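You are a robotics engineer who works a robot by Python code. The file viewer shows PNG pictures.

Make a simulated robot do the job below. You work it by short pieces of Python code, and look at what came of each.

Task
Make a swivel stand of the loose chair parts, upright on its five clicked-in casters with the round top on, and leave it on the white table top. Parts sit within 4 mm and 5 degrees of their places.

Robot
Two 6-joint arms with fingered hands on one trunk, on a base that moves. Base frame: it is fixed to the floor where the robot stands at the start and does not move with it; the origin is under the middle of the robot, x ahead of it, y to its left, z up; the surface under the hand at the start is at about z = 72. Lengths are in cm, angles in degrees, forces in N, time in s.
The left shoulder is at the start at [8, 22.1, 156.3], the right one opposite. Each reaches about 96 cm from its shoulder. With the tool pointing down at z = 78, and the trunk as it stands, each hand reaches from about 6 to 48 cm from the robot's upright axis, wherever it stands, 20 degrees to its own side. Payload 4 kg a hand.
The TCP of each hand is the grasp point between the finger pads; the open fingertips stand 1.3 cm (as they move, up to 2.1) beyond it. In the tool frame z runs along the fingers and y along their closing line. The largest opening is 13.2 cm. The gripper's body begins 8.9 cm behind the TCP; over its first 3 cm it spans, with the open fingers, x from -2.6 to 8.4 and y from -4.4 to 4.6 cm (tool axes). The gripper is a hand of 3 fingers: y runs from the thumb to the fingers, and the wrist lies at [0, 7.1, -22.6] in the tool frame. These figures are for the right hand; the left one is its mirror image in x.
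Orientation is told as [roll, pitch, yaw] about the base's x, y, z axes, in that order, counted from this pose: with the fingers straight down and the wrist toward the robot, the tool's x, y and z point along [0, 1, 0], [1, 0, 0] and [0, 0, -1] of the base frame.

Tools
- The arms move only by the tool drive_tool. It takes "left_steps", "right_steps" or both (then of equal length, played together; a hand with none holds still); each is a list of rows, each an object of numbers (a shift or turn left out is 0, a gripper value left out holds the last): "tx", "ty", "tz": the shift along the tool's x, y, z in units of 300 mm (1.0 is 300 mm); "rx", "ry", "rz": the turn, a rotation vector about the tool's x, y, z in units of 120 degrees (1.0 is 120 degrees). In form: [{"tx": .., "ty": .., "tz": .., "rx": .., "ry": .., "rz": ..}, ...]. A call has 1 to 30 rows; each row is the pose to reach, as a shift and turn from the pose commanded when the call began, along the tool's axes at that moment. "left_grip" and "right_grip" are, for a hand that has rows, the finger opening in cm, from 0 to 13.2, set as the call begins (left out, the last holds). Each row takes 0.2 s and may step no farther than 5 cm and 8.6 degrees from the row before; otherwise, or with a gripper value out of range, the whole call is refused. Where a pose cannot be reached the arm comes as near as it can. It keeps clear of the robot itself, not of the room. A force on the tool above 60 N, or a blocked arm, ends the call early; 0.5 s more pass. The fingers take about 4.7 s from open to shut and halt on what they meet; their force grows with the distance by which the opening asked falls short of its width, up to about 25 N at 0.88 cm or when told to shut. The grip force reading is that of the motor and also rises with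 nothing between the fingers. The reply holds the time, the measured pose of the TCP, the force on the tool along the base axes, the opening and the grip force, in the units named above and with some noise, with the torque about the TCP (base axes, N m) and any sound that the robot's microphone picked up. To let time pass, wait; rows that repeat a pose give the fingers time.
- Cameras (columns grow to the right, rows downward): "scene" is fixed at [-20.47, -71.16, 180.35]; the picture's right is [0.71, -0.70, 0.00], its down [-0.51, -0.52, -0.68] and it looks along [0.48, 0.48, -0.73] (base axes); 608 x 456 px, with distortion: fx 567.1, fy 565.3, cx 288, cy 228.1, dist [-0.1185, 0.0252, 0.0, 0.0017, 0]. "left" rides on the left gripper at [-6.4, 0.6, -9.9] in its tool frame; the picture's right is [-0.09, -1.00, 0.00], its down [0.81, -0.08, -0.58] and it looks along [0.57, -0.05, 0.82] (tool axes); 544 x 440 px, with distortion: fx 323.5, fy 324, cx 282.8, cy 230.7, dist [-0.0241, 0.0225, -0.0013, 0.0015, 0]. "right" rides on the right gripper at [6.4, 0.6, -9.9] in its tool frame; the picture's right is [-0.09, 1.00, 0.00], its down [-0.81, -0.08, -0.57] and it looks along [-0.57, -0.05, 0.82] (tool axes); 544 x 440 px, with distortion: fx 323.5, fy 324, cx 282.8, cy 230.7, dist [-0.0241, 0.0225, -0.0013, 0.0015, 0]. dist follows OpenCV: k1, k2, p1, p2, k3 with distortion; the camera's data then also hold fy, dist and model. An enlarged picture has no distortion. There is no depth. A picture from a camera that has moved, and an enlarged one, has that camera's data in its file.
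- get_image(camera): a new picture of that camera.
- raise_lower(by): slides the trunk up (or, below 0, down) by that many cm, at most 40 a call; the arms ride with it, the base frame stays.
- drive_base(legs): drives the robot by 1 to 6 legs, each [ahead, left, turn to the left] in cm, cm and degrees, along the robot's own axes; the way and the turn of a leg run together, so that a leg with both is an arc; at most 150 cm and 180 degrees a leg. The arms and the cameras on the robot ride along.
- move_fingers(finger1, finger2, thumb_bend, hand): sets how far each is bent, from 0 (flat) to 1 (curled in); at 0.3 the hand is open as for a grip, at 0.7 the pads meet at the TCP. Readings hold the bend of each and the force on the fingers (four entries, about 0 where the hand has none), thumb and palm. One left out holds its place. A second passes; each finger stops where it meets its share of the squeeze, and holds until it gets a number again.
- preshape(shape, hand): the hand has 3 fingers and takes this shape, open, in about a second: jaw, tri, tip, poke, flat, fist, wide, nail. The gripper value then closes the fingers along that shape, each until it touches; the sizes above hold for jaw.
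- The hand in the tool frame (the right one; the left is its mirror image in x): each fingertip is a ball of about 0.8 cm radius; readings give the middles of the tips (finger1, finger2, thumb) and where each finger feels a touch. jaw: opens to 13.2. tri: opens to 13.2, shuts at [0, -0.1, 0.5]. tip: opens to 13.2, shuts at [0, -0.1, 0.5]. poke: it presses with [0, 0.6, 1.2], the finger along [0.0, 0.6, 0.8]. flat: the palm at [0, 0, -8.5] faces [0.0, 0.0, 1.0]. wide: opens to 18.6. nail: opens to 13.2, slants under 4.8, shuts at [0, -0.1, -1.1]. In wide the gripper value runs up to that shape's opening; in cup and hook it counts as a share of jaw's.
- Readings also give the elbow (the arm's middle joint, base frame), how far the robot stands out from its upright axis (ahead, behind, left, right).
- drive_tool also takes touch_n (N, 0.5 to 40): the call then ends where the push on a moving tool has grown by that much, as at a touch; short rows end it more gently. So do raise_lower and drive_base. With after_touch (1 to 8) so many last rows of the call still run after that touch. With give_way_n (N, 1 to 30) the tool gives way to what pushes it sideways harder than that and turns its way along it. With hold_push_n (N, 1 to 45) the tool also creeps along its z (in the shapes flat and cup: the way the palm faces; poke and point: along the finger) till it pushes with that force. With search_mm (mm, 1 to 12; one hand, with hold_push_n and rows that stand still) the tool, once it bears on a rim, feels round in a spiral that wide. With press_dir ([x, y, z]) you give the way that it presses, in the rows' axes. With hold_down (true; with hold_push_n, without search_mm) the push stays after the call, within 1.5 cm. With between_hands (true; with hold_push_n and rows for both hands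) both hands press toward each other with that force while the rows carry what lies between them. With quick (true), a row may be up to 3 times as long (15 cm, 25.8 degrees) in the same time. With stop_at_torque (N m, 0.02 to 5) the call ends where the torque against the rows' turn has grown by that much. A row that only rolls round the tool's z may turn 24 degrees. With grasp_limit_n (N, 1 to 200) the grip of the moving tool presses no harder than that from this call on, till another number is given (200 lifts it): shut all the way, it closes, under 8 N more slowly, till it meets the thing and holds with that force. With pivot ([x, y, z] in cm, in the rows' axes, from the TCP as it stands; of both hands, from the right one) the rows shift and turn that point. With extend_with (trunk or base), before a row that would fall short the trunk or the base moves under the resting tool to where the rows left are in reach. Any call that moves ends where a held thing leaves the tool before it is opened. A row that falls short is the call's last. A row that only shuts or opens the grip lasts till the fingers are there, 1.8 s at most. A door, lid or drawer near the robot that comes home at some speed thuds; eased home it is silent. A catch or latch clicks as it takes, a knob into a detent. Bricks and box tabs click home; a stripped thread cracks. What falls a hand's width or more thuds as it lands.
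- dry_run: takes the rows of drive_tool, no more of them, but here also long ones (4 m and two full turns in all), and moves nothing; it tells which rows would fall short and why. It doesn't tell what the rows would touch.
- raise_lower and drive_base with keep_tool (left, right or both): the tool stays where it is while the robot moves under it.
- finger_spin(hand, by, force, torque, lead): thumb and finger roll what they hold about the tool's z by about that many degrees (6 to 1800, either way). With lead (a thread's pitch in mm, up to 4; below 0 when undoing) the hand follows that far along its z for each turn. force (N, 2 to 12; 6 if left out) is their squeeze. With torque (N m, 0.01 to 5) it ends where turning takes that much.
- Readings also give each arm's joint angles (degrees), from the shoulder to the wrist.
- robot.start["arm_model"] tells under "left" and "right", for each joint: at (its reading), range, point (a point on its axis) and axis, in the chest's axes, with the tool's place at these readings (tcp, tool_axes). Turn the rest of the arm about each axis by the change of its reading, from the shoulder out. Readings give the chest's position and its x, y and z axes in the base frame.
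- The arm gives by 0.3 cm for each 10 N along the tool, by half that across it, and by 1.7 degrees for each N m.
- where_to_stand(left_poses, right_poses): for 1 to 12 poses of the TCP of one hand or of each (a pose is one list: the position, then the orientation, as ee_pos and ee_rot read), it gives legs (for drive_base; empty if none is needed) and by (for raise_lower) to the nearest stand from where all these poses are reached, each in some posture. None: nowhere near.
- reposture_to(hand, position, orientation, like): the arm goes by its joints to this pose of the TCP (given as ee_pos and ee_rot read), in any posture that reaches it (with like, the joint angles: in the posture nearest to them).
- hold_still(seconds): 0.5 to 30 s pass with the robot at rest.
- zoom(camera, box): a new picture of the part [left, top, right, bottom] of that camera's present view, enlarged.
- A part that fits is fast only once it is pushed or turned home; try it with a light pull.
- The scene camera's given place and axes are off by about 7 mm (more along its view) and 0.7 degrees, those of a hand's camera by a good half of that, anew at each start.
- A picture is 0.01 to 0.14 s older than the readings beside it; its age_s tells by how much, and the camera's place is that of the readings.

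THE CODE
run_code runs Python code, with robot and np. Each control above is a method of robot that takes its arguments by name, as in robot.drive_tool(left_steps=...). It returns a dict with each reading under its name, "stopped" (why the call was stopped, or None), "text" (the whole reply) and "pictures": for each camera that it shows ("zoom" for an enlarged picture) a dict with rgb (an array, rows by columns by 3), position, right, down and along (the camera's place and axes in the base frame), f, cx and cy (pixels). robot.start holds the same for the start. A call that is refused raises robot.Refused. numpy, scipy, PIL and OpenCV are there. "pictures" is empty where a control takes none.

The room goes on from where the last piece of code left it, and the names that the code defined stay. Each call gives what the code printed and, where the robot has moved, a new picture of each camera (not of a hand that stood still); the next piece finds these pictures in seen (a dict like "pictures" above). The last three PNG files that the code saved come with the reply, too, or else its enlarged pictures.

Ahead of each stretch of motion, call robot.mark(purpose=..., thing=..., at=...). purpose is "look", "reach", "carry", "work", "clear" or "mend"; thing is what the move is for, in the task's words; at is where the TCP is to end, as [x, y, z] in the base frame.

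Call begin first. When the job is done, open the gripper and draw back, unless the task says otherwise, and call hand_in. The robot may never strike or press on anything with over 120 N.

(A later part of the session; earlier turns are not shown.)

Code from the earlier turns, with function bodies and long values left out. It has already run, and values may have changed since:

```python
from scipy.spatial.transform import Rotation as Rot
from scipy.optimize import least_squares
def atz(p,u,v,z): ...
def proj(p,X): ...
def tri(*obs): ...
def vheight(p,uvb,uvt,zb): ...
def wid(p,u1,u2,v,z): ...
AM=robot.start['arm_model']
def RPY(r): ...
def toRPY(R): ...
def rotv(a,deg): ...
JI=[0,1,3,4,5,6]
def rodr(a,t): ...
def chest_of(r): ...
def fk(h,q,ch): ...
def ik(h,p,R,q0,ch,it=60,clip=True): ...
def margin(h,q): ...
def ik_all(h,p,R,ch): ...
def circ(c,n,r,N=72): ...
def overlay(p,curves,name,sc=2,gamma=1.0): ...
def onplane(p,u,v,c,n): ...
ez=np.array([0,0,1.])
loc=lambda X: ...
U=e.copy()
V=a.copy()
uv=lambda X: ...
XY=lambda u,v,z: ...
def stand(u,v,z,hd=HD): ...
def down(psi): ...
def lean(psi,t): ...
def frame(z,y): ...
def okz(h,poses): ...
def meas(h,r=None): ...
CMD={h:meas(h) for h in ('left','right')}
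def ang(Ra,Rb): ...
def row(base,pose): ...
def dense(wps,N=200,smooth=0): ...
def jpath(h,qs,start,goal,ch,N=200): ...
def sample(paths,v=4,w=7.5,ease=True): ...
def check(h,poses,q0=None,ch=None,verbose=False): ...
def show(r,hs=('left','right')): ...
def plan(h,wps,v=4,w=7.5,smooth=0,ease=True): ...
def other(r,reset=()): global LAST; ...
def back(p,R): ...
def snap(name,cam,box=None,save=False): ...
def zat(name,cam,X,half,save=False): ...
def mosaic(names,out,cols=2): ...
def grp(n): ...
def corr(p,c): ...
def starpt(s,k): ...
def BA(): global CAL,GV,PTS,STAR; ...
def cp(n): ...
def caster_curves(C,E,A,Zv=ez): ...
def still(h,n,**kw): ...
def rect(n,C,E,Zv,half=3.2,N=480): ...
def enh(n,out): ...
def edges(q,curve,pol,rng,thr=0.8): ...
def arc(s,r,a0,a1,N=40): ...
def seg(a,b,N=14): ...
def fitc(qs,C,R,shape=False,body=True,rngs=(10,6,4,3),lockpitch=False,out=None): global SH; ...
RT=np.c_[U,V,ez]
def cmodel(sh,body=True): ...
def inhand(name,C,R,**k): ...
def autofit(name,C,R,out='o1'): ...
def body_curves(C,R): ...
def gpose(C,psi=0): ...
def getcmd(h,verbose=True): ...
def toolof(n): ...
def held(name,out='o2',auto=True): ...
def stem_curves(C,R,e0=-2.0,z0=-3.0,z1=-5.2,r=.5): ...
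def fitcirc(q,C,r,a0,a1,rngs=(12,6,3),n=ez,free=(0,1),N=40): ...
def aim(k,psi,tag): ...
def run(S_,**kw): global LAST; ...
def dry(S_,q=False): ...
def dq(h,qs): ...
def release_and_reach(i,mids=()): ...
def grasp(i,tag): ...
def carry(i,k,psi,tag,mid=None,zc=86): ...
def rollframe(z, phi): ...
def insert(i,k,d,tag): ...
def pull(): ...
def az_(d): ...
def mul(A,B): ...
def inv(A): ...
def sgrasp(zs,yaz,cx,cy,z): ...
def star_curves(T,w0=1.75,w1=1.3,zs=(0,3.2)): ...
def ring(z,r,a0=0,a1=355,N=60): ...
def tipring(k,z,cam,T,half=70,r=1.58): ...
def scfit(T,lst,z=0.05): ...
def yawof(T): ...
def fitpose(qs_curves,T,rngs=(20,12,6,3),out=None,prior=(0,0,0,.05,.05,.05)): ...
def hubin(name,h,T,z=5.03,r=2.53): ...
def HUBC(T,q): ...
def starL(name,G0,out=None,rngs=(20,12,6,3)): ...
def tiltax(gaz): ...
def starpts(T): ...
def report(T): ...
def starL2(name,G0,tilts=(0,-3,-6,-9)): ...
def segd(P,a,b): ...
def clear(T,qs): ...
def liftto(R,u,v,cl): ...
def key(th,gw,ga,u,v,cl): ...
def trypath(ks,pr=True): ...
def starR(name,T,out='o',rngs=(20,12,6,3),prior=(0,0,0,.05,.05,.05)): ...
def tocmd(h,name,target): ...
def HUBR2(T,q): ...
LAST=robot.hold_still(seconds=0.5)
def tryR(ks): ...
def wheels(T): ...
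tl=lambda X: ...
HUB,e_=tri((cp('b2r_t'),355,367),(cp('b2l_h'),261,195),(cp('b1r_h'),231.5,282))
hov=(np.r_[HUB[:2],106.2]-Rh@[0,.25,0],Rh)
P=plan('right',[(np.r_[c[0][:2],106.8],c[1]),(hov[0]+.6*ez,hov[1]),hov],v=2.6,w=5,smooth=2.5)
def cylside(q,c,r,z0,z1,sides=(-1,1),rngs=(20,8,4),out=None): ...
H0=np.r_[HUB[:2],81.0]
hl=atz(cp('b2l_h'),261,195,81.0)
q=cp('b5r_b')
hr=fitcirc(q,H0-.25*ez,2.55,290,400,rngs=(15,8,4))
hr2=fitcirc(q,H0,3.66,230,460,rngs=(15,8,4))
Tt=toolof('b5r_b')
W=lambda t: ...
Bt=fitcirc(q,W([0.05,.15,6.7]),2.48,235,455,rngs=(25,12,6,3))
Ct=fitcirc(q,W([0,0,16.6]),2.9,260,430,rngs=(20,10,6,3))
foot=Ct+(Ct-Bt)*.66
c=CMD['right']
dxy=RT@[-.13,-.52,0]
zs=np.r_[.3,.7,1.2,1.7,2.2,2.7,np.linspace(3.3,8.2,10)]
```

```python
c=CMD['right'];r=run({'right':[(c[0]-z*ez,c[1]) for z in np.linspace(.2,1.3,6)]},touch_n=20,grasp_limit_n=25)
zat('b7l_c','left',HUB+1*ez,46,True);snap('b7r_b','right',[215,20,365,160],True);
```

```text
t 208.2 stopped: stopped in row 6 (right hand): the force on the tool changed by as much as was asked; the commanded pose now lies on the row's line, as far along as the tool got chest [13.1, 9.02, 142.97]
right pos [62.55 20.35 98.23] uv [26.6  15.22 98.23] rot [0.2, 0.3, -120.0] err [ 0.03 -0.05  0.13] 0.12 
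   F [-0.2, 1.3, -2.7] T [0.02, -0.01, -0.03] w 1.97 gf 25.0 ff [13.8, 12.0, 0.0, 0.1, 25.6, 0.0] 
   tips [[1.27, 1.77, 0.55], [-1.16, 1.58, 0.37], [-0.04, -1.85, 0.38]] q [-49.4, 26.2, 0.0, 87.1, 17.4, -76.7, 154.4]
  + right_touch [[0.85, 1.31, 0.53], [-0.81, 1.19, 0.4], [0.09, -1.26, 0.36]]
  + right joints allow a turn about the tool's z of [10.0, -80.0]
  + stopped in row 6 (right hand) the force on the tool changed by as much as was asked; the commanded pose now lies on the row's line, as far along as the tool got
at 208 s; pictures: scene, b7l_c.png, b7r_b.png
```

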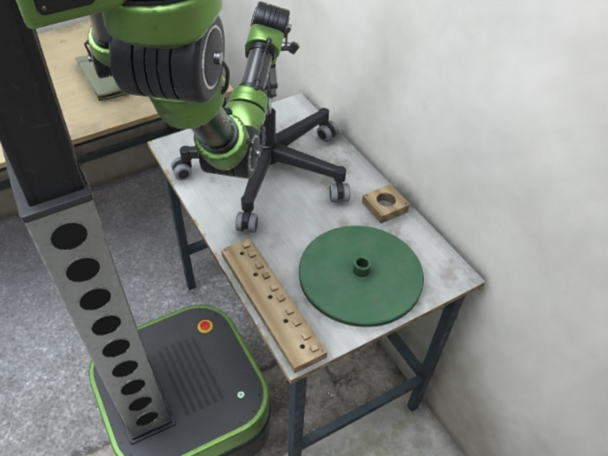

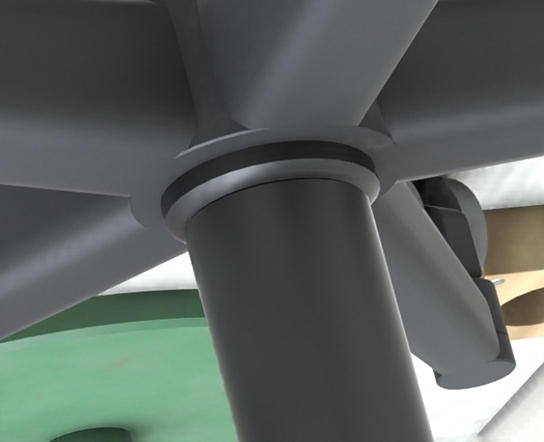

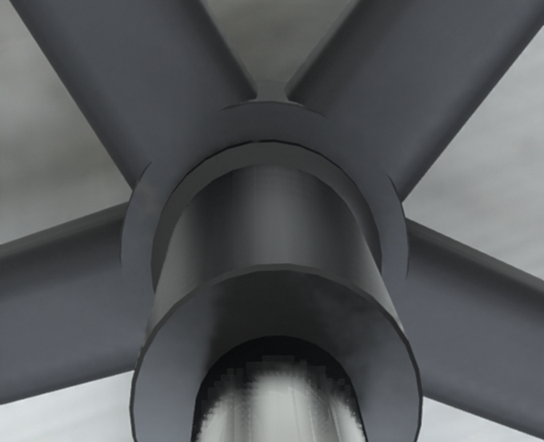

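```python
c=CMD['right'];r=run({'right':[(c[0]+z*ez,c[1]) for z in (.3,.6,.75,.75,.75)]})
zat('b8l_c','left',HUB+1*ez,46);mosaic(['b7l_c','b8l_c'],'m1')
```

```text
t 209.5 stopped: None chest [13.15, 9.02, 143.0]
right pos [62.48 20.32 99.01] uv [26.54 15.17 99.01] rot [0.2, 0.3, -120.0] err [-0.04 -0.08  0.16] 0.12 
   F [-0.8, 0.5, -7.5] T [0.03, -0.01, 0.01] w 1.93 gf 25.0 ff [13.2, 11.2, 0.1, 0.1, 23.2, 0.0] 
   tips [[1.27, 1.77, 0.55], [-1.27, 1.63, 0.42], [-0.04, -1.85, 0.38]] q [-49.4, 26.3, 0.0, 88.0, 17.3, -77.7, 154.7]
  + left_mean force [-0.52, 0.14, 0.07]
  + right_mean force [0.06, -0.17, -7.92]
  + right_touch [[0.89, 1.38, 0.54], [-0.8, 1.19, 0.38], [0.09, -1.22, 0.4]]
  + right joints allow a turn about the tool's z of [10.0, -80.0]
at 209 s; pictures: scene, right, m1.png
```

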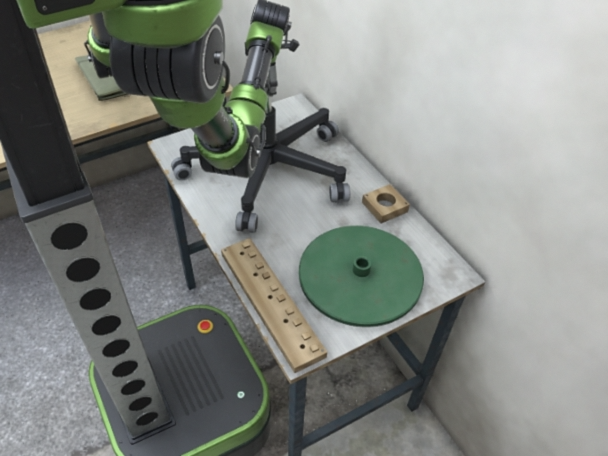

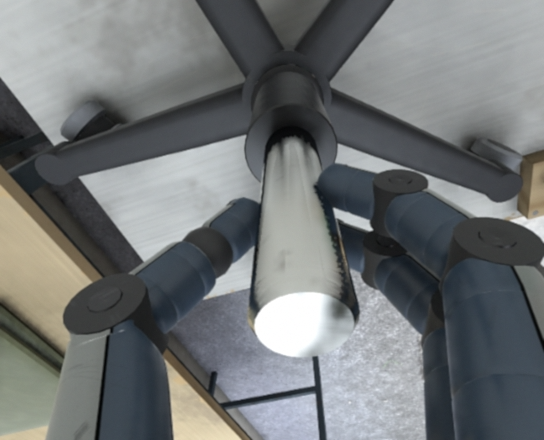

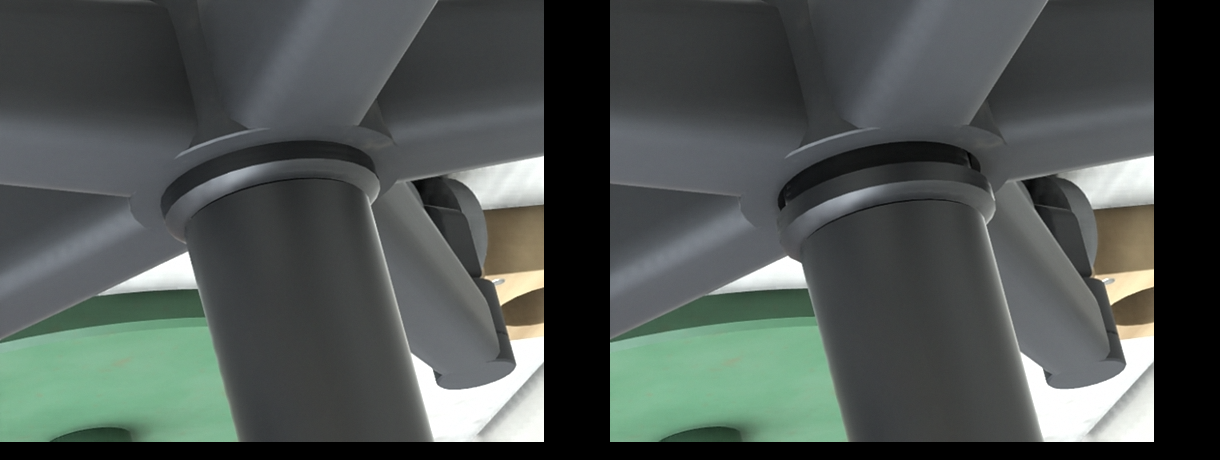

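```python
c=CMD['right'];r=run({'right':[(c[0]-z*ez,c[1]) for z in (.3,.6,.9)]})
r=run({'right':[CMD['right']]*8},hold_push_n=30);print(r['text'])
zat('b9l_c','left',HUB+1*ez,46);mosaic(['b7l_c','b9l_c'],'m1')
```

```text
t 210.3 stopped: None chest [13.15, 9.03, 142.89]
right pos [62.49 20.4  98.29] uv [26.53 15.25 98.29] rot [0.3, 0.3, -120.0] err [-0.03 -0.    0.34] 0.04 
   F [0.4, 0.6, -4.5] T [-0.05, 0.0, 0.02] w 1.94 gf 24.5 ff [13.1, 11.5, 0.0, 0.0, 23.7, 0.0] 
   tips [[1.27, 1.77, 0.55], [-1.27, 1.63, 0.42], [-0.04, -1.85, 0.38]] q [-49.4, 26.1, 0.0, 87.3, 17.4, -76.7, 154.4]
  + right_touch [[0.85, 1.41, 0.41], [-0.81, 1.17, 0.41], [0.07, -1.19, 0.42]]
  + right joints allow a turn about the tool's z of [10.0, -80.0]
t 212.2 stopped: None chest [12.89, 8.82, 142.91]
right pos [62.51 20.48 98.  ] uv [26.52 15.33 98.  ] rot [0.5, 0.5, -120.0] err [0.01 0.07 1.43] 0.25 
   F [-1.6, -0.3, 20.4] T [-0.12, 0.1, 0.03] w 2.15 gf 25.1 ff [16.7, 15.5, 0.1, 0.0, 29.5, 0.0] 
   tips [[1.25, 1.93, 0.33], [-1.27, 1.63, 0.42], [0.02, -1.73, 0.36]] q [-49.5, 26.3, 0.0, 86.2, 17.3, -75.7, 154.1]
  + left_mean force [0.0, -0.11, 0.0]
  + right_mean force [-1.38, -0.03, 15.53]
  + right_touch [[0.9, 1.52, 0.4], [-0.8, 1.29, 0.44], [0.09, -1.11, 0.25]]
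  + right joints allow a turn about the tool's z of [10.0, -90.0]
t: 212.2
left_ee_pos: [63.92, 60.09, 100.7]
left_ee_rot: [48.8, 19.8, -172.7]
left_force: [-0.4, 0.2, 0.6]
left_mean force: [0.0, -0.11, 0.0]
left_wrist_torque: [0.01, -0.02, 0.02]
left_gripper_width: 12.58
left_gripper_force: 0.1
left_shape: jaw
left_bend: [0.32, 0.32, 0.32]
left_finger forces: [0.1, 0.0, 0.0, 0.0, 0.0, 0.0]
left_fingertips: [[-1.2, 7.09, 0.49], [1.18, 7.03, 0.56], [0.02, -7.2, 0.49]]
left_joint angles: [80.3, 24.1, 0.0, 76.0, 75.9, -95.5, 145.9]
left_elbow: [34.93, 44.37, 110.25]
right_ee_pos: [62.51, 20.48, 98.0]
right_ee_rot: [0.5, 0.5, -120.0]
right_force: [-1.6, -0.3, 20.4]
right_mean force: [-1.38, -0.03, 15.53]
right_wrist_torque: [-0.12, 0.1, 0.03]
right_gripper_width: 2.15
right_gripper_force: 25.1
right_shape: jaw
right_bend: [0.64, 0.66, 0.64]
right_finger forces: [16.7, 15.5, 0.1, 0.0, 29.5, 0.0]
right_fingertips: [[1.25, 1.93, 0.33], [-1.27, 1.63, 0.42], [0.02, -1.73, 0.36]]
right_touch: [[0.9, 1.52, 0.4], [-0.8, 1.29, 0.44], [0.09, -1.11, 0.25]]
right_joint angles: [-49.5, 26.3, 0.0, 86.2, 17.3, -75.7, 154.1]
right_elbow: [31.0, -3.75, 110.97]
right joints allow a turn about the tool's z of: [10.0, -90.0]
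trunk travel left (down, up): [-68.2, 15.8]
robot x, y, heading: [13.45, 8.92, -16.4]
stands out: [53.0, 29.0, 79.9, 32.0]
chest position: [12.89, 8.82, 142.91]
chest axes: [[0.9591, -0.2831, 0.0001], [0.2831, 0.9591, -0.0015], [0.0003, 0.0015, 1.0]]
at 212 s; pictures: scene, right, m1.png
```

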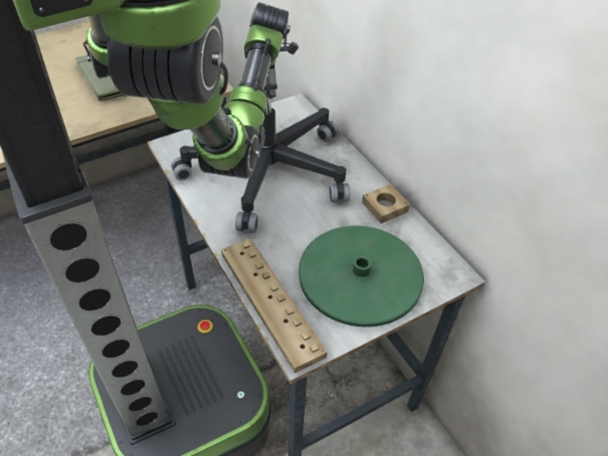

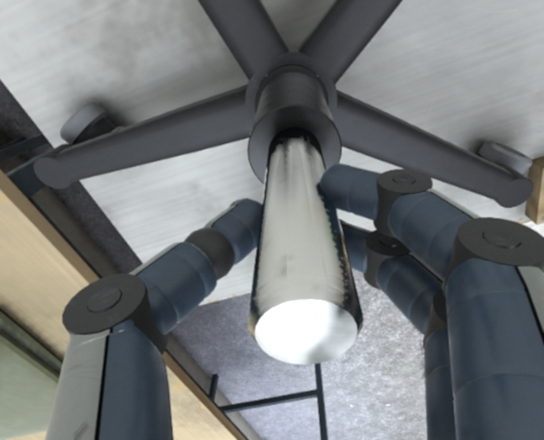

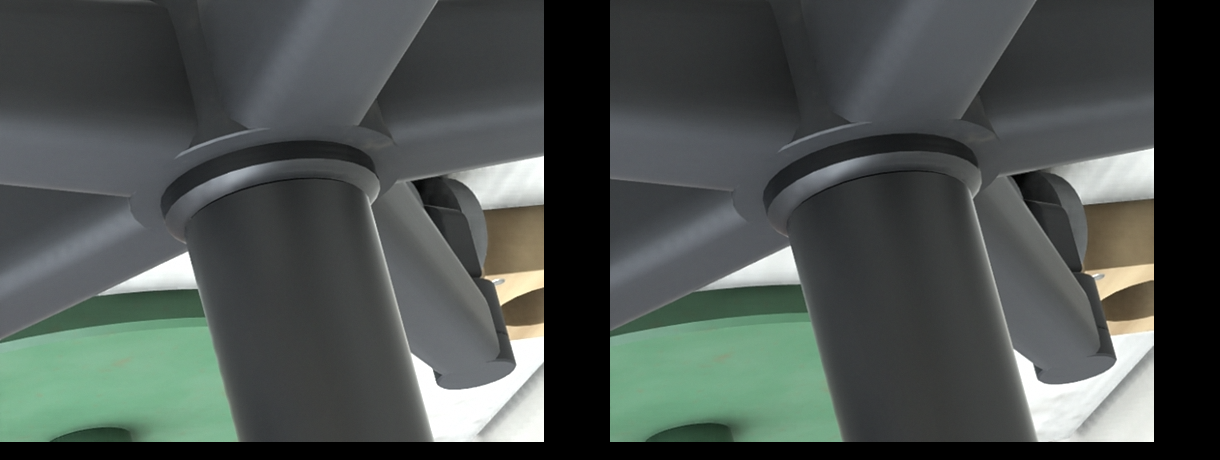

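```python
import inspect
snap('s_now','scene',save=True)
zat('z_top','scene',XY(28.45,-30.18,74),90,save=True)
snap('l_now','left',save=True)
print(PTS.keys(), uv(PTS['boss']))
```

```text
dict_keys(['bL', 'bR1', 'bR2', 'boss', 'cap1', 'cap5', 'k1', 'k2', 'kc', 'rod', 'scL', 'scR', 'tc']) [ 28.45 -30.18  76.55]
at 212 s; pictures: s_now.png, z_top.png, l_now.png
```

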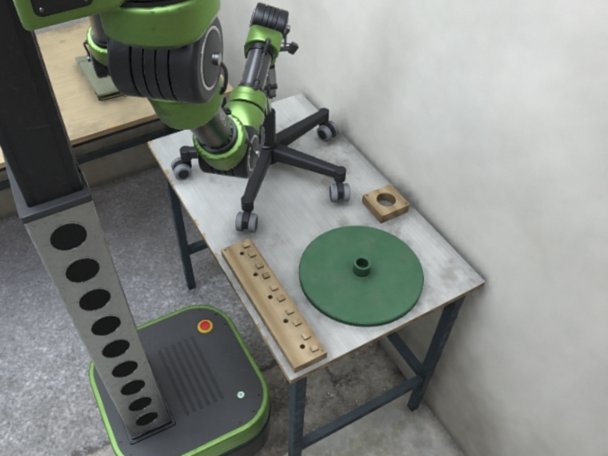

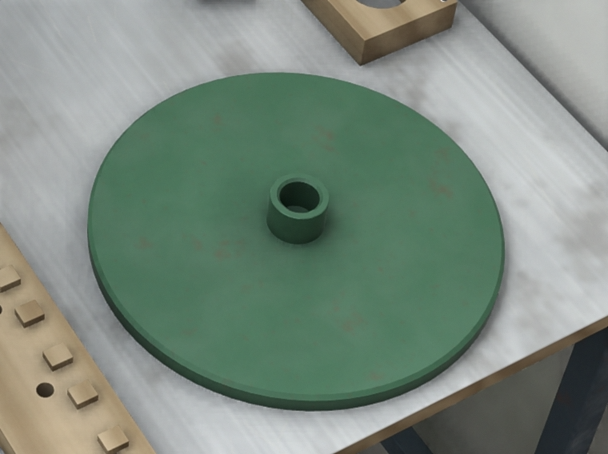

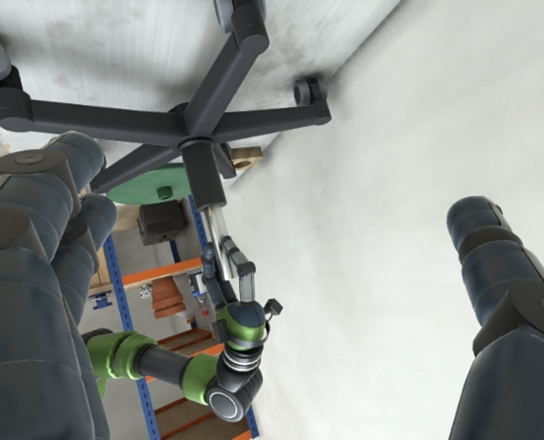

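```python
ch=chest_of(LAST)
BOSS=XY(28.45,-30.18,75.7)
ROD=np.array([62.51,20.48,101.2])
def hdir(a): return U*np.cos(np.radians(a))+V*np.sin(np.radians(a))
def gripR(a,th,phi=0):
    d=hdir(a);z=d*np.cos(np.radians(th))-ez*np.sin(np.radians(th));y=np.cross(d,ez)
    return Rot.from_rotvec(d*np.radians(phi)).as_matrix()@frame(z,y)
print(gripR(0,27)[:,0], uv(ROD))
m=AM['right'];print(m['P'],m['A'],m['at'],m['tcp'],m['lo'],m['hi'])
for a in range(-60,121,15):
    s=ik_all('right',BOSS,gripR(a,27),ch)
    print('pick',a,[ (q[JI].round(0).tolist(),round(margin('right',q))) for q in s], uv(fk('right',s[0],ch)[2][4]).round(0) if s else None, uv(fk('right',s[0],ch)[2][2]).round(0) if s else None)
for a in range(-15,136,15):
    s=ik_all('right',ROD,gripR(a,27,180),ch)
    print('place',a,[ (q[JI].round(0).tolist(),round(margin('right',q))) for q in s], uv(fk('right',s[0],ch)[2][4]).round(0) if s else None, uv(fk('right',s[0],ch)[2][2]).round(0) if s else None)
```

```text
[ 0.44 -0.12  0.89] [ 26.52  15.33 101.2 ]
[[  7.44 -22.06  10.4 ]
 [  7.48 -22.06   0.04]
 [ 16.31 -22.65  -6.9 ]
 [ 39.25 -24.16 -20.12]
 [ 48.96 -24.8  -26.41]
 [ 71.49 -26.29 -31.95]
 [ 67.02 -26.29 -37.34]] [[ 0.   -0.   -1.  ]
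 [-0.07 -1.   -0.  ]
 [ 0.    0.    0.  ]
 [-0.07 -1.   -0.  ]
 [ 0.97 -0.06 -0.24]
 [-0.05 -1.    0.05]
 [-0.64  0.   -0.77]] [3.78, 51.69, 0.0, 24.34, -2.68, -115.83, -4.07] [64.54, -26.29, -54.55] [-107.  -66.    0.    2. -164. -115. -172.] [107. 124.   0. 147. 164. 115. 172.]
pick -60 [([-35.0, -7.0, 69.0, -88.0, -46.0, -142.0], 30), ([-35.0, -7.0, 69.0, 92.0, 46.0, 38.0], 59)] [ 12. -16.  86.] [-11. -32. 105.]
pick -45 [([-29.0, -14.0, 76.0, -100.0, -29.0, -139.0], 33), ([-29.0, -14.0, 76.0, 80.0, 29.0, 41.0], 52)] [  9. -21.  86.] [-16. -34. 106.]
pick -30 [([-17.0, -19.0, 79.0, -161.0, -10.0, -89.0], 3), ([-17.0, -19.0, 79.0, 19.0, 10.0, 91.0], 47)] [  8. -26.  86.] [-19. -34. 106.]
pick -15 [([-0.0, -21.0, 80.0, 105.0, -28.0, -9.0], 45), ([-0.0, -21.0, 80.0, -75.0, 28.0, 171.0], 1)] [  7. -32.  86.] [-20. -32. 107.]
pick 0 [([16.0, -18.0, 78.0, 85.0, -54.0, -4.0], 48), ([16.0, -18.0, 78.0, -95.0, 54.0, 176.0], -4)] [  8. -37.  86.] [-18. -29. 106.]
pick 15 [([26.0, -12.0, 74.0, 74.0, -76.0, -7.0], 39), ([26.0, -12.0, 74.0, -106.0, 76.0, 173.0], -1)] [ 11. -42.  86.] [-15. -30. 106.]
pick 30 [([30.0, -5.0, 67.0, 66.0, -92.0, -13.0], 23), ([30.0, -5.0, 67.0, -114.0, 92.0, 167.0], 5)] [ 15. -46.  86.] [-10. -32. 105.]
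pick 45 [([30.0, 4.0, 56.0, 57.0, -103.0, -20.0], 12), ([30.0, 4.0, 56.0, -123.0, 103.0, 160.0], 12)] [ 19. -49.  86.] [ -5. -35. 106.]
pick 60 [([28.0, 16.0, 41.0, 47.0, -110.0, -31.0], 5), ([28.0, 16.0, 41.0, -133.0, 110.0, 149.0], 5)] [ 25. -51.  86.] [  1. -38. 108.]
pick 75 [] None None
pick 90 [] None None
pick 105 [] None None
pick 120 [] None None
place -15 [] None None
place 0 [] None None
place 15 [] None None
place 30 [([-70.0, 21.0, 43.0, -111.0, -92.0, 45.0], 23), ([-70.0, 21.0, 43.0, 69.0, 92.0, -135.0], 23)] [ 6. 11. 91.] [ -5. -16. 109.]
place 45 [([-65.0, 12.0, 57.0, -120.0, -74.0, 49.0], 41), ([-65.0, 12.0, 57.0, 60.0, 74.0, -131.0], 41)] [ 7.  6. 91.] [ -6. -21. 107.]
place 60 [([-58.0, 7.0, 63.0, -133.0, -57.0, 61.0], 31), ([-58.0, 7.0, 63.0, 47.0, 57.0, -119.0], 49)] [10.  1. 91.] [ -6. -25. 106.]
place 75 [([-50.0, 6.0, 64.0, -155.0, -44.0, 84.0], 9), ([-50.0, 6.0, 64.0, 25.0, 44.0, -96.0], 57)] [14. -2. 91.] [ -6. -26. 106.]
place 90 [([-42.0, 9.0, 60.0, 173.0, -41.0, 115.0], -9), ([-42.0, 9.0, 60.0, -7.0, 41.0, -65.0], 58)] [19. -5. 91.] [ -3. -25. 107.]
place 105 [([-37.0, 16.0, 50.0, 148.0, -50.0, 139.0], 16), ([-37.0, 16.0, 50.0, -32.0, 50.0, -41.0], 48)] [25. -6. 91.] [  1. -23. 108.]
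place 120 [([-33.0, 29.0, 29.0, 135.0, -67.0, 148.0], 24), ([-33.0, 29.0, 29.0, -45.0, 67.0, -32.0], 27)] [30. -6. 91.] [  7. -20. 112.]
place 135 [] None None
at 212 s; pictures: none, as the robot has not moved
```

```python
TH=30
def sm(s): s=np.clip(s,0,1);return s*s*(3-2*s)
def flippath(P0,a0,a1,sgn,Pend,N=200,th=TH,zmid=107):
    out=[]
    for s in np.linspace(0,1,N):
        # position: rise first, then go across
        f=sm((s-0.15)/0.85)**1.3
        p=P0+(Pend-P0)*f;p[2]=P0[2]+(Pend[2]-P0[2])*(1-(1-min(1,s/0.6))**2)
        ph=np.clip((s-0.0)/0.8,0,1);ph=0.5*ph+0.5*sm(ph)
        out.append((p,gripR(a0+(a1-a0)*sm(s),th,sgn*180*ph)))
    return out
q0=np.array(LAST['right_joint angles'])
for a0 in (-5,5,15):
    up=(CMD['right'][0]+ez*10,CMD['right'][1])
    P=sample({'right':dense([up,(XY(28,-15,102),gripR(a0,60)),(BOSS+ez*8,gripR(a0,TH)),(BOSS,gripR(a0,TH))],smooth=6)},4,7.5)['right']
    print('a0',a0);q1=check('right',P,q0,verbose=(a0==5))
    for sgn in (1,-1):
        F=sample({'right':flippath(BOSS+ez*5,a0,50,sgn,ROD+ez*6)},3,6)['right']
        print(' sgn',sgn,end=' ');q2=check('right',F,q1,verbose=(a0==5 and sgn==-1))
```

```text
a0 -5
right rows 17 margin 16 err 0.01 maxstep 21 end q [ 11. -20.   0.  82.  85. -46.   3.]
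 sgn 1 right rows 36 margin 0 err 33.52 maxstep 14 end q [-57.   5.   0.  54. 164. -72.  66.]
 sgn -1 right rows 36 margin 16 err 0.00 maxstep 15 end q [ -63.    7.    0.   72. -121.  -65.   46.]
a0 5
[ 26.6  13.7 106.3] wr [ 24.   7. 129.] el [  4. -16. 112.] [-48.  29.  96.  17. -88. 155.] 0.0
[ 26.8  10.5 105.9] wr [ 23.   4. 128.] el [  3. -18. 111.] [-46.  25. 102.  18. -89. 151.] 0.0
[ 27.    6.6 105.3] wr [ 22.  -0. 127.] el [  1. -20. 109.] [-44.  20. 108.  18. -90. 145.] 0.0
[ 27.1   2.7 104.7] wr [ 21.  -4. 126.] el [ -1. -23. 108.] [-41.  15. 115.  20. -90. 139.] 0.0
[ 27.3  -1.3 104.1] wr [ 20.  -8. 126.] el [ -3. -26. 107.] [-37.  10. 120.  21. -90. 132.] 0.0
[ 27.5  -5.2 103.5] wr [ 19. -13. 124.] el [ -5. -28. 106.] [-33.   4. 124.  24. -89. 125.] 0.0
[ 27.7  -9.2 102.9] wr [ 19. -17. 123.] el [ -8. -30. 105.] [-27.  -1. 128.  27. -88. 116.] 0.0
[ 27.9 -13.  101.8] wr [ 18. -21. 122.] el [-11. -32. 105.] [-21.  -6. 130.  31. -87. 106.] 0.0
[ 28.  -16.4  99.7] wr [ 16. -25. 119.] el [-14. -33. 105.] [-15. -12. 130.  35. -81.  94.] 0.0
[ 28.1 -19.2  96.9] wr [ 15. -27. 115.] el [-18. -33. 106.] [-10. -17. 128.  39. -74.  82.] 0.0
[ 28.2 -21.8  93.9] wr [ 13. -30. 110.] el [-21. -32. 107.] [ -4. -21. 124.  45. -68.  68.] 0.0
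[ 28.3 -24.3  90.8] wr [ 12. -33. 106.] el [-22. -31. 107.] [  2. -24. 118.  53. -64.  52.] 0.0
[ 28.4 -26.8  87.7] wr [ 11. -35. 101.] el [-22. -30. 107.] [  9. -24. 110.  61. -63.  36.] 0.0
[ 28.4 -28.8  84.3] wr [ 10. -38.  96.] el [-22. -29. 107.] [ 16. -23. 101.  70. -63.  19.] 0.0
[ 28.4 -30.1  80.5] wr [ 10. -39.  92.] el [-20. -28. 107.] [ 19. -21.  91.  74. -64.   9.] 0.0
[ 28.4 -30.2  77.3] wr [ 10. -39.  89.] el [-18. -29. 106.] [ 19. -18.  84.  76. -62.   4.] 0.0
[ 28.4 -30.2  75.7] wr [ 10. -39.  87.] el [-17. -29. 106.] [ 19. -17.  79.  78. -62.   1.] 0.0
right rows 17 margin 17 err 0.01 maxstep 17 end q [ 19. -17.   0.  79.  78. -62.   1.]
 sgn 1 right rows 36 margin 0 err 33.16 maxstep 14 end q [-57.   5.   0.  54. 164. -72.  66.]
 sgn -1 [ 28.4 -30.2  81.9] wr [ 10. -39.  93.] el [-20. -28. 107.] [ 18. -22.  95.  71. -63.  12.] 0.0
[ 28.4 -30.2  84.2] wr [ 10. -38.  96.] el [-22. -28. 107.] [ 17. -24. 101.  67. -62.  16.] 0.0
[ 28.4 -30.2  87.1] wr [  9. -37. 100.] el [-23. -28. 107.] [ 14. -26. 108.  59. -61.  20.] 0.0
[ 28.4 -30.2  89.5] wr [  9. -36. 102.] el [-24. -29. 108.] [ 11. -27. 114.  52. -60.  24.] 0.0
[ 28.4 -30.2  91.6] wr [  9. -35. 105.] el [-24. -29. 108.] [  8. -28. 118.  45. -60.  27.] 0.0
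[ 28.4 -30.2  93.3] wr [  9. -34. 107.] el [-25. -30. 108.] [  6. -28. 122.  38. -60.  30.] 0.0
[ 28.4 -30.1  94.9] wr [  9. -33. 108.] el [-25. -31. 108.] [  2. -29. 125.  31. -60.  32.] 0.0
[ 28.4 -30.   96.3] wr [  9. -32. 109.] el [-26. -32. 108.] [ -1. -29. 127.  24. -60.  34.] 0.0
[ 28.4 -29.7  97.6] wr [  9. -30. 111.] el [-26. -33. 108.] [ -4. -29. 129.  17. -60.  36.] 0.0
[ 28.4 -29.3  98.8] wr [  8. -29. 111.] el [-26. -34. 108.] [ -8. -29. 130.  10. -60.  38.] 0.0
[ 28.4 -28.8  99.8] wr [  8. -28. 112.] el [-26. -35. 108.] [-12. -30. 131.   3. -60.  40.] 0.0
[ 28.4 -28.3 100.8] wr [  8. -27. 112.] el [-25. -36. 108.] [-16. -30. 132.  -4. -61.  41.] 0.0
[ 28.3 -27.6 101.7] wr [  7. -25. 112.] el [-25. -37. 108.] [-20. -29. 132. -11. -62.  43.] 0.0
[ 28.3 -26.8 102.5] wr [  7. -24. 112.] el [-24. -38. 108.] [-24. -29. 132. -18. -62.  45.] 0.0
[ 28.3 -25.9 103.2] wr [  7. -23. 112.] el [-24. -39. 108.] [-28. -29. 131. -25. -63.  46.] 0.0
[ 28.2 -24.9 103.9] wr [  6. -21. 112.] el [-23. -39. 108.] [-32. -29. 130. -31. -64.  47.] 0.0
[ 28.2 -23.8 104.5] wr [  6. -20. 111.] el [-22. -40. 108.] [-36. -28. 129. -37. -66.  47.] 0.0
[ 28.1 -22.6 105.1] wr [  5. -19. 110.] el [-21. -40. 108.] [-39. -27. 128. -43. -67.  48.] 0.0
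[ 28.1 -21.3 105.5] wr [  5. -18. 110.] el [-21. -41. 108.] [-42. -27. 126. -49. -68.  48.] 0.0
[ 28.  -19.9 106. ] wr [  5. -17. 109.] el [-20. -41. 108.] [-45. -26. 124. -55. -69.  48.] 0.0
[ 27.9 -18.4 106.3] wr [  5. -15. 108.] el [-19. -41. 107.] [-48. -25. 122. -60. -69.  47.] 0.0
[ 27.9 -16.8 106.6] wr [  4. -14. 107.] el [-18. -40. 107.] [-50. -24. 119. -65. -70.  47.] 0.0
[ 27.8 -15.1 106.9] wr [  4. -13. 106.] el [-17. -40. 107.] [-52. -22. 117. -70. -70.  46.] 0.0
[ 27.7 -13.3 107.1] wr [  4. -12. 105.] el [-17. -40. 107.] [-53. -21. 114. -75. -70.  45.] 0.0
[ 27.7 -11.3 107.2] wr [  4. -11. 103.] el [-16. -39. 106.] [-54. -20. 111. -81. -70.  45.] 0.0
[ 27.6  -9.3 107.2] wr [  4. -10. 102.] el [-15. -38. 106.] [-56. -18. 108. -86. -69.  44.] 0.0
[ 27.5  -7.2 107.2] wr [  5.  -9. 101.] el [-14. -37. 106.] [-56. -16. 104. -91. -68.  44.] 0.0
[ 27.4  -4.9 107.2] wr [  5.  -8. 100.] el [-14. -36. 106.] [-57. -14. 101. -96. -68.  43.] 0.0
[ 27.3  -2.5 107.2] wr [ 6. -7. 99.] el [-13. -35. 106.] [ -57.  -12.   97. -102.  -67.   43.] 0.0
[ 27.2   0.1 107.2] wr [ 6. -6. 98.] el [-12. -34. 105.] [ -58.  -10.   93. -107.  -66.   43.] 0.0
[ 27.    2.9 107.2] wr [ 7. -4. 97.] el [-11. -32. 105.] [ -58.   -7.   89. -113.  -65.   43.] 0.0
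[ 26.9   5.9 107.2] wr [ 8. -2. 96.] el [-10. -31. 105.] [ -58.   -4.   85. -118.  -64.   44.] 0.0
[ 26.8   8.8 107.2] wr [ 8. -0. 96.] el [ -9. -29. 105.] [ -60.   -1.   81. -121.  -64.   44.] 0.0
[ 26.7  11.8 107.2] wr [ 8.  2. 96.] el [ -8. -27. 106.] [ -61.    3.   77. -121.  -64.   45.] 0.0
[ 26.6  14.2 107.2] wr [ 8.  4. 96.] el [ -7. -25. 106.] [ -62.    6.   73. -121.  -65.   45.] 0.0
[ 26.5  15.3 107.2] wr [ 9.  5. 96.] el [ -7. -24. 106.] [ -63.    7.   72. -121.  -65.   46.] 0.0
right rows 36 margin 15 err 0.00 maxstep 16 end q [ -63.    7.    0.   72. -121.  -65.   46.]
a0 15
right rows 17 margin 17 err 0.01 maxstep 15 end q [ 25. -13.   0.  76.  72. -75.  -3.]
 sgn 1 right rows 36 margin 0 err 33.16 maxstep 15 end q [-57.   5.   0.  54. 164. -72.  66.]
 sgn -1 right rows 36 margin 14 err 0.01 maxstep 16 end q [ -63.    7.    0.   72. -121.  -65.   46.]
at 212 s; pictures: none, as the robot has not moved
```

```python
A0=-4
def flippath(P0,a0,a1,sgn,Pend,N=200,th=TH,bulge=4):
    out=[]
    for s in np.linspace(0,1,N):
        f=sm((s-0.15)/0.85)**1.3
        p=P0+(Pend-P0)*f+U*bulge*np.sin(np.pi*min(1,s/0.9)**0.6);p[2]=P0[2]+(Pend[2]-P0[2])*(1-(1-min(1,s/0.6))**2)
        ph=np.clip((s-0.0)/0.8,0,1);ph=0.5*ph+0.5*sm(ph)
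        out.append((p,gripR(a0+(a1-a0)*sm(s),th,sgn*180*ph)))
    return out
st=(CMD['right'][0]+ez*1.5,CMD['right'][1])
up=(st[0]+ez*11,st[1])
PRE=(BOSS+ez*6,gripR(A0,TH))
Preach=sample({'right':dense([st,up,(XY(29.5,-12,102),gripR(A0,60)),PRE],smooth=5)},4,7.5)['right']
q1=check('right',Preach,q0,verbose=True)
F=sample({'right':flippath(BOSS+ez*5,A0,50,-1,ROD+ez*6)},3,6)['right']
q2=check('right',F,q1)
allp=Preach[1::2]+[(BOSS,gripR(A0,TH))]+F[0:10:1]+F[10::3]+[(ROD,gripR(50,TH,180))]
print(len(allp))
print(dry({'right':allp}))
```

```text
[26.5 15.3 99.6] wr [ 25.   8. 122.] el [  3. -16. 111.] [-49.  27.  87.  18. -78. 155.] 0.0
[ 26.5  15.3 102.7] wr [ 25.   8. 125.] el [  4. -16. 112.] [-49.  29.  90.  17. -82. 156.] 0.0
[ 26.6  14.7 106.5] wr [ 25.   8. 129.] el [  4. -15. 113.] [-49.  31.  93.  18. -88. 157.] 0.0
[ 27.   11.4 108. ] wr [ 24.   5. 130.] el [  4. -16. 112.] [-47.  28. 101.  17. -91. 154.] 0.0
[ 27.4   7.7 107.1] wr [ 23.   1. 129.] el [  2. -19. 110.] [-45.  23. 107.  16. -91. 149.] 0.0
[ 27.8   3.9 106.1] wr [ 22.  -2. 128.] el [  1. -22. 109.] [-43.  18. 113.  16. -91. 144.] 0.0
[ 28.2   0.2 105.2] wr [ 21.  -6. 127.] el [ -1. -24. 107.] [-40.  13. 118.  16. -90. 138.] 0.0
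[ 28.6  -3.5 104.2] wr [ 20. -10. 125.] el [ -4. -27. 106.] [-36.   7. 122.  17. -88. 131.] 0.0
[ 29.   -7.3 103.2] wr [ 19. -14. 124.] el [ -6. -29. 106.] [-32.   2. 125.  19. -85. 124.] 0.0
[ 29.3 -10.9 101.8] wr [ 18. -17. 121.] el [ -9. -31. 105.] [-28.  -3. 128.  21. -81. 116.] 0.0
[ 29.4 -14.   99.6] wr [ 16. -20. 118.] el [-13. -33. 105.] [-23. -10. 128.  24. -74. 107.] 0.0
[ 29.2 -16.7  96.7] wr [ 15. -23. 115.] el [-16. -34. 106.] [-20. -15. 126.  27. -65.  98.] 0.0
[ 29.1 -19.3  93.8] wr [ 14. -25. 111.] el [-20. -34. 106.] [-15. -20. 123.  32. -57.  87.] 0.0
[ 28.9 -21.9  91. ] wr [ 12. -28. 107.] el [-22. -34. 107.] [-10. -23. 119.  40. -51.  73.] 0.0
[ 28.8 -24.5  88.1] wr [ 11. -30. 102.] el [-23. -32. 107.] [ -4. -25. 113.  51. -46.  56.] 0.0
[ 28.6 -27.1  85.2] wr [ 10. -33.  98.] el [-23. -31. 107.] [  3. -26. 106.  63. -46.  37.] 0.0
[ 28.5 -29.1  82.9] wr [  9. -35.  95.] el [-23. -30. 107.] [  9. -25.  99.  72. -48.  23.] 0.0
[ 28.4 -30.2  81.7] wr [  8. -36.  93.] el [-22. -29. 107.] [ 12. -24.  96.  75. -49.  16.] 0.0
right rows 18 margin 15 err 0.01 maxstep 19 end q [ 12. -24.   0.  96.  75. -49.  16.]
right rows 37 margin 20 err 0.00 maxstep 11 end q [ -63.    7.    0.   72. -121.  -65.   46.]
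30
right hand would fall short: row 27, 28, 29, 30 (row 27: joint 5 at its end (1 is at the shoulder); short by 4.8 cm and 258.0 degrees; another posture of the arm reaches the last pose; with extend_with the robot looks for a place from which the rows are in reach)
False
at 212 s; pictures: scene
```

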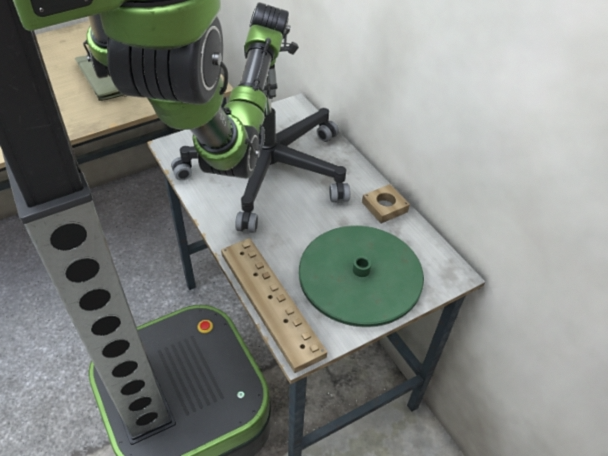

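```python
print([round(ang(CMD['right'][1],x[1])) for x in allp[-6:]])
robot.mark(purpose='clear',thing='column',at=[float(x) for x in up[0]])
c=CMD['right']
r=run({'right':[(c[0]+ez*0.8,c[1])]+[st]*7},right_grip=7.5)
```

```text
[152, 169, 175, 159, 150, 149]
t 214.0 stopped: None chest [13.07, 8.98, 142.98]
right pos [62.43 20.4  98.01] uv [26.47 15.23 98.01] rot [0.3, 0.2, -120.0] err [-0.07 -0.01 -0.06] 0.12 
   F [-0.2, -1.0, -0.3] T [0.01, 0.02, 0.0] w 7.47 gf 0.0 ff [0.0, 0.1, 0.1, 0.0, 0.1, 0.0] 
   tips [[1.19, 4.52, 0.45], [-1.17, 4.51, 0.49], [-0.01, -4.71, 0.44]] q [-49.4, 25.9, 0.0, 87.1, 17.4, -76.4, 154.3]
  + left_mean force [-0.07, -0.19, -0.14]
  + right_mean force [0.05, 0.19, 0.31]
  + right joints allow a turn about the tool's z of [10.0, -80.0]
at 214 s; pictures: scene, right
```

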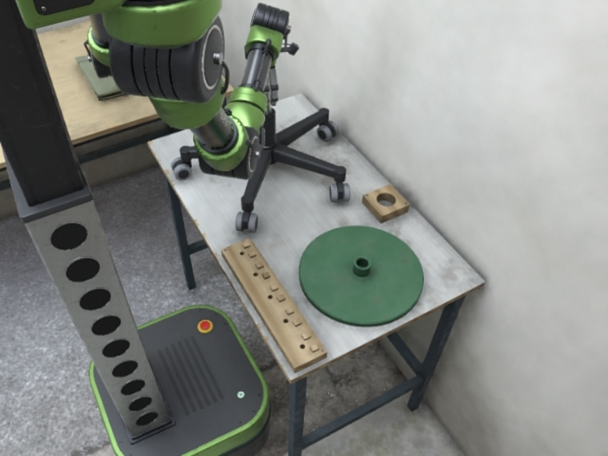

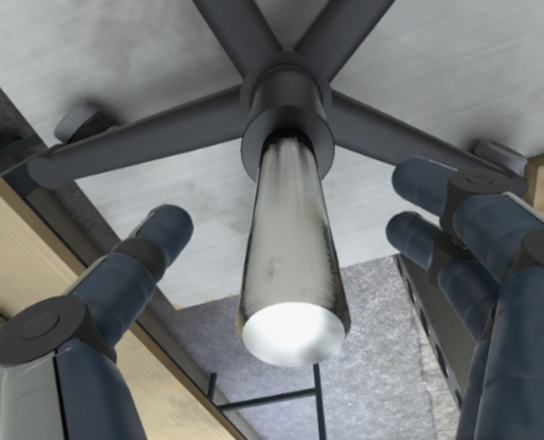

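```python
snap('rodR','right');zat('rodL','left',np.array([62.45,20.4,97]),90)
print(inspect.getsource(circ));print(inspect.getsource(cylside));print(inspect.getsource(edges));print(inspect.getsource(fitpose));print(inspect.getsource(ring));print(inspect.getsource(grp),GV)
c0=np.array([62.47,20.42,0])
def hc(C,r,a0=0,a1=360,N=60): t=np.radians(np.linspace(a0,a1,N));return C+r*(np.outer(np.cos(t),U)+np.outer(np.sin(t),V))
cv_=[hc(c0+ez*103,1.2),hc(c0+ez*102.8,1.4),hc(c0+ez*91.6,2.5),hc(c0+ez*91.6,1.4)]
overlay(cp('rodR'),cv_,'o1');overlay(cp('rodL'),cv_,'o2')
```

```text
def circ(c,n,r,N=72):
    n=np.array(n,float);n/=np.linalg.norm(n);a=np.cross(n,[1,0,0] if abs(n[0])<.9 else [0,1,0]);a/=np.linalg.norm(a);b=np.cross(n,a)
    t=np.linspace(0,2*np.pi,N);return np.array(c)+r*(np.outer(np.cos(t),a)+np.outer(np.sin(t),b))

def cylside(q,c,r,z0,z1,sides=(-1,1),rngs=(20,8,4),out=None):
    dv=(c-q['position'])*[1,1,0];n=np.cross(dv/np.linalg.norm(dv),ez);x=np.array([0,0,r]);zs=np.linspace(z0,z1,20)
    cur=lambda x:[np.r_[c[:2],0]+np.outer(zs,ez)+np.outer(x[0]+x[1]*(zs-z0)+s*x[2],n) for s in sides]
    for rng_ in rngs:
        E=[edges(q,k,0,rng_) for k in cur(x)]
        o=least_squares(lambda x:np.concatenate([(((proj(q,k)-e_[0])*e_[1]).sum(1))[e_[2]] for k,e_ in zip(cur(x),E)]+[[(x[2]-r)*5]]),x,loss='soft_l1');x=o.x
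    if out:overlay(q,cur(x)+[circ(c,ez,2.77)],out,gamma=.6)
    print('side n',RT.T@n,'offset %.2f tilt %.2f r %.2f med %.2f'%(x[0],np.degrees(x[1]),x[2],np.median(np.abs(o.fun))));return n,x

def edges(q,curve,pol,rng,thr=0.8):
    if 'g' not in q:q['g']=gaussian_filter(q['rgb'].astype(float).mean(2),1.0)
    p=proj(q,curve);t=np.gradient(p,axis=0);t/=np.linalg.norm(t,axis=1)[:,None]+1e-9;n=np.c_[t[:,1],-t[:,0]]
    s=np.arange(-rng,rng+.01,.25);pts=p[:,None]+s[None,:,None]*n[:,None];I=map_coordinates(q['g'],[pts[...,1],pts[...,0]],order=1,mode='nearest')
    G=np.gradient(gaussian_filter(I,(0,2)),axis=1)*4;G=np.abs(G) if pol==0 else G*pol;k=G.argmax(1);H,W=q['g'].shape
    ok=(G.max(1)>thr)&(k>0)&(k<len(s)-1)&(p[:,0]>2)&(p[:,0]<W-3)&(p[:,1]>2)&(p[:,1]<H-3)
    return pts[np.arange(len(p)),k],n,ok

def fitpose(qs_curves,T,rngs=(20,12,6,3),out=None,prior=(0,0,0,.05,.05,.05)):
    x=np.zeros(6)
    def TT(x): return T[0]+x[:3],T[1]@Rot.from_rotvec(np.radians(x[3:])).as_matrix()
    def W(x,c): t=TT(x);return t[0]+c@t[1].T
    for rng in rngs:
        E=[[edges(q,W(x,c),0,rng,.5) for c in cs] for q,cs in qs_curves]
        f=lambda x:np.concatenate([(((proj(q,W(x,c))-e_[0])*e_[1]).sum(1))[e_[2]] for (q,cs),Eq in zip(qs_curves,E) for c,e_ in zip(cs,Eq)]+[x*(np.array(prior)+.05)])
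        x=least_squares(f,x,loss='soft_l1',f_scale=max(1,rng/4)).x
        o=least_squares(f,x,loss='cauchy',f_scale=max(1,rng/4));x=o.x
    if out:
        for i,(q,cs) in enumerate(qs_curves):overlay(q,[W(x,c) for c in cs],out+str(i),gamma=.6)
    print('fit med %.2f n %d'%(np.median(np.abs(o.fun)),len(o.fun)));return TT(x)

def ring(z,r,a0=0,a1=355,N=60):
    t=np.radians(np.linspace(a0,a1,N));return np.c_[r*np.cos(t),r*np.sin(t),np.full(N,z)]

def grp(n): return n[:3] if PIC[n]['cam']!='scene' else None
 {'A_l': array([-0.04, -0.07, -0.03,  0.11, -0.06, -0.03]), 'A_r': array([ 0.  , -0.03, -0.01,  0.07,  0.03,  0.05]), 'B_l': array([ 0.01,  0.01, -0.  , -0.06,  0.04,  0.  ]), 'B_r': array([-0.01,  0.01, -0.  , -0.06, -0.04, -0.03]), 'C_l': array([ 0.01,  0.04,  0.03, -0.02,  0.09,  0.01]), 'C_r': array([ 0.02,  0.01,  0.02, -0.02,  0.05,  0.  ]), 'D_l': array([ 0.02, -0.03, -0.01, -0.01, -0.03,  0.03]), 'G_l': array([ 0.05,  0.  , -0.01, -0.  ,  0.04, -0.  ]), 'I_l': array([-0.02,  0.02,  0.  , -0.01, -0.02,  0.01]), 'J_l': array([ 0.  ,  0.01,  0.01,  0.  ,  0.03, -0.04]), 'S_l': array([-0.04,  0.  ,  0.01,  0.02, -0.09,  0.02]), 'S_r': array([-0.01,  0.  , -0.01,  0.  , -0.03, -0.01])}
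at 214 s; pictures: o1.png, o2.png
```

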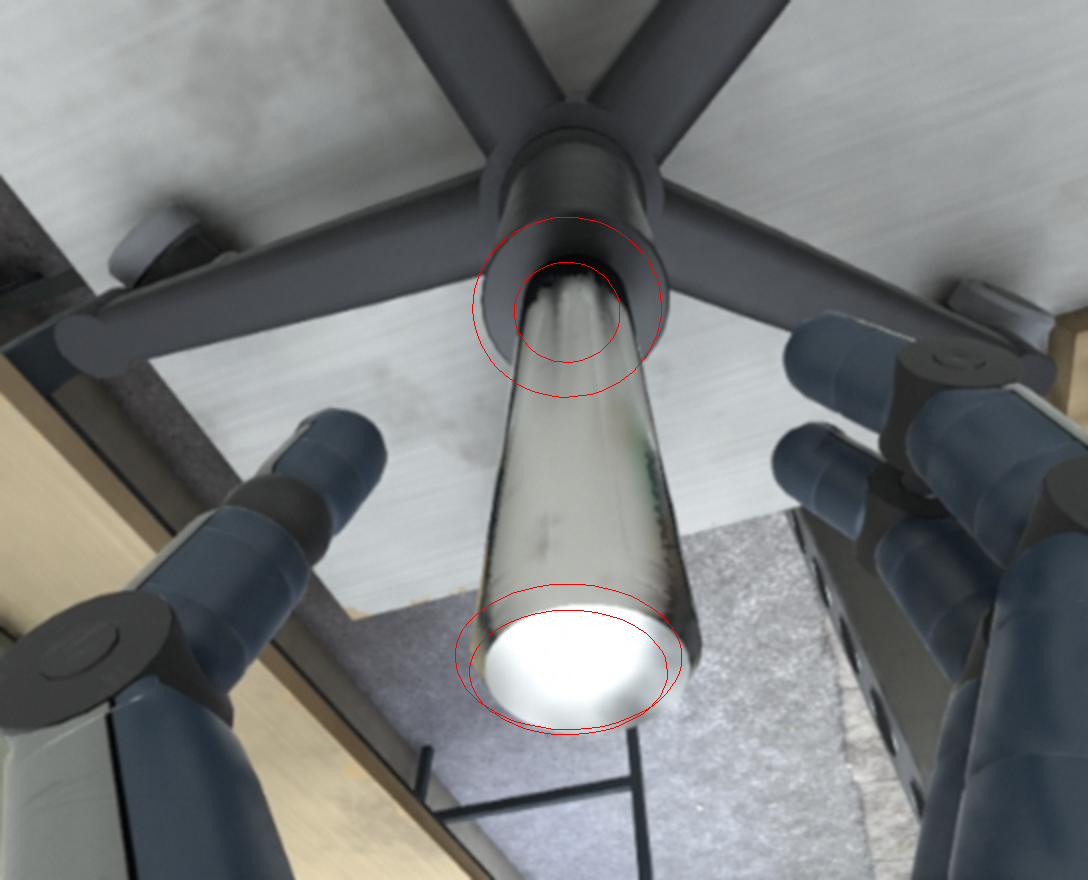

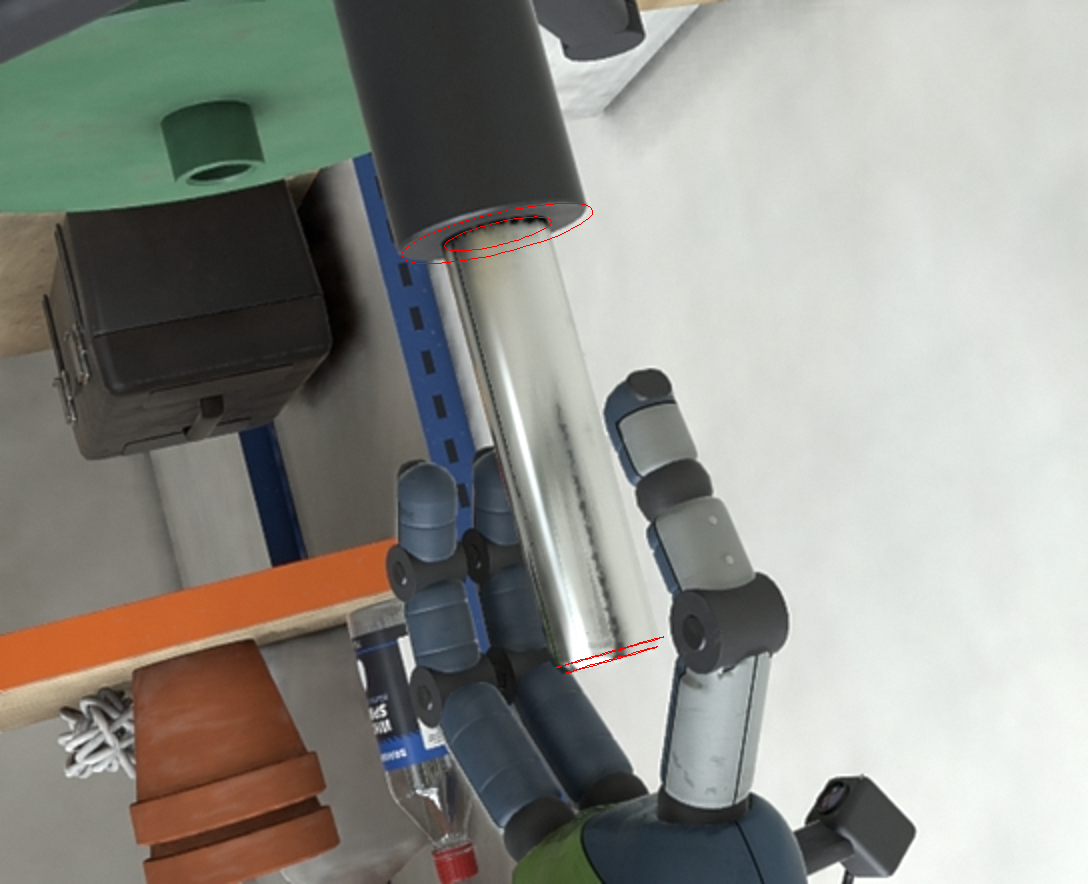

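```python
robot.mark(purpose='reach',thing='round top',at=[float(x) for x in BOSS])
r=run({'right':Preach},right_grip=7.5)
snap('preR','right');zat('preRz','right',PTS['boss'],90);zat('preL','left',PTS['boss'],50);zat('preS','scene',PTS['boss'],60)
mosaic(['preR','preRz','preL','preS'],'m')
```

```text
t 218.8 stopped: None chest [13.04, 8.81, 142.85]
right pos [ 52.01 -23.84  81.88] uv [ 28.57 -30.17  81.88] rot [60.0, -0.2, -109.9] err [ 0.12 -0.02  0.18] 0.2 
   F [0.2, 0.0, 0.7] T [-0.02, -0.01, 0.01] w 7.49 gf 0.1 ff [0.1, 0.1, 0.1, 0.0, 0.0, 0.0] 
   tips [[1.19, 4.52, 0.45], [-1.17, 4.51, 0.49], [-0.01, -4.71, 0.44]] q [11.9, -24.6, 0.0, 96.7, 75.4, -49.3, 15.5]
  + right joints allow a turn about the tool's z of [60.0, -270.0]
at 219 s; pictures: scene, right, m.png
```

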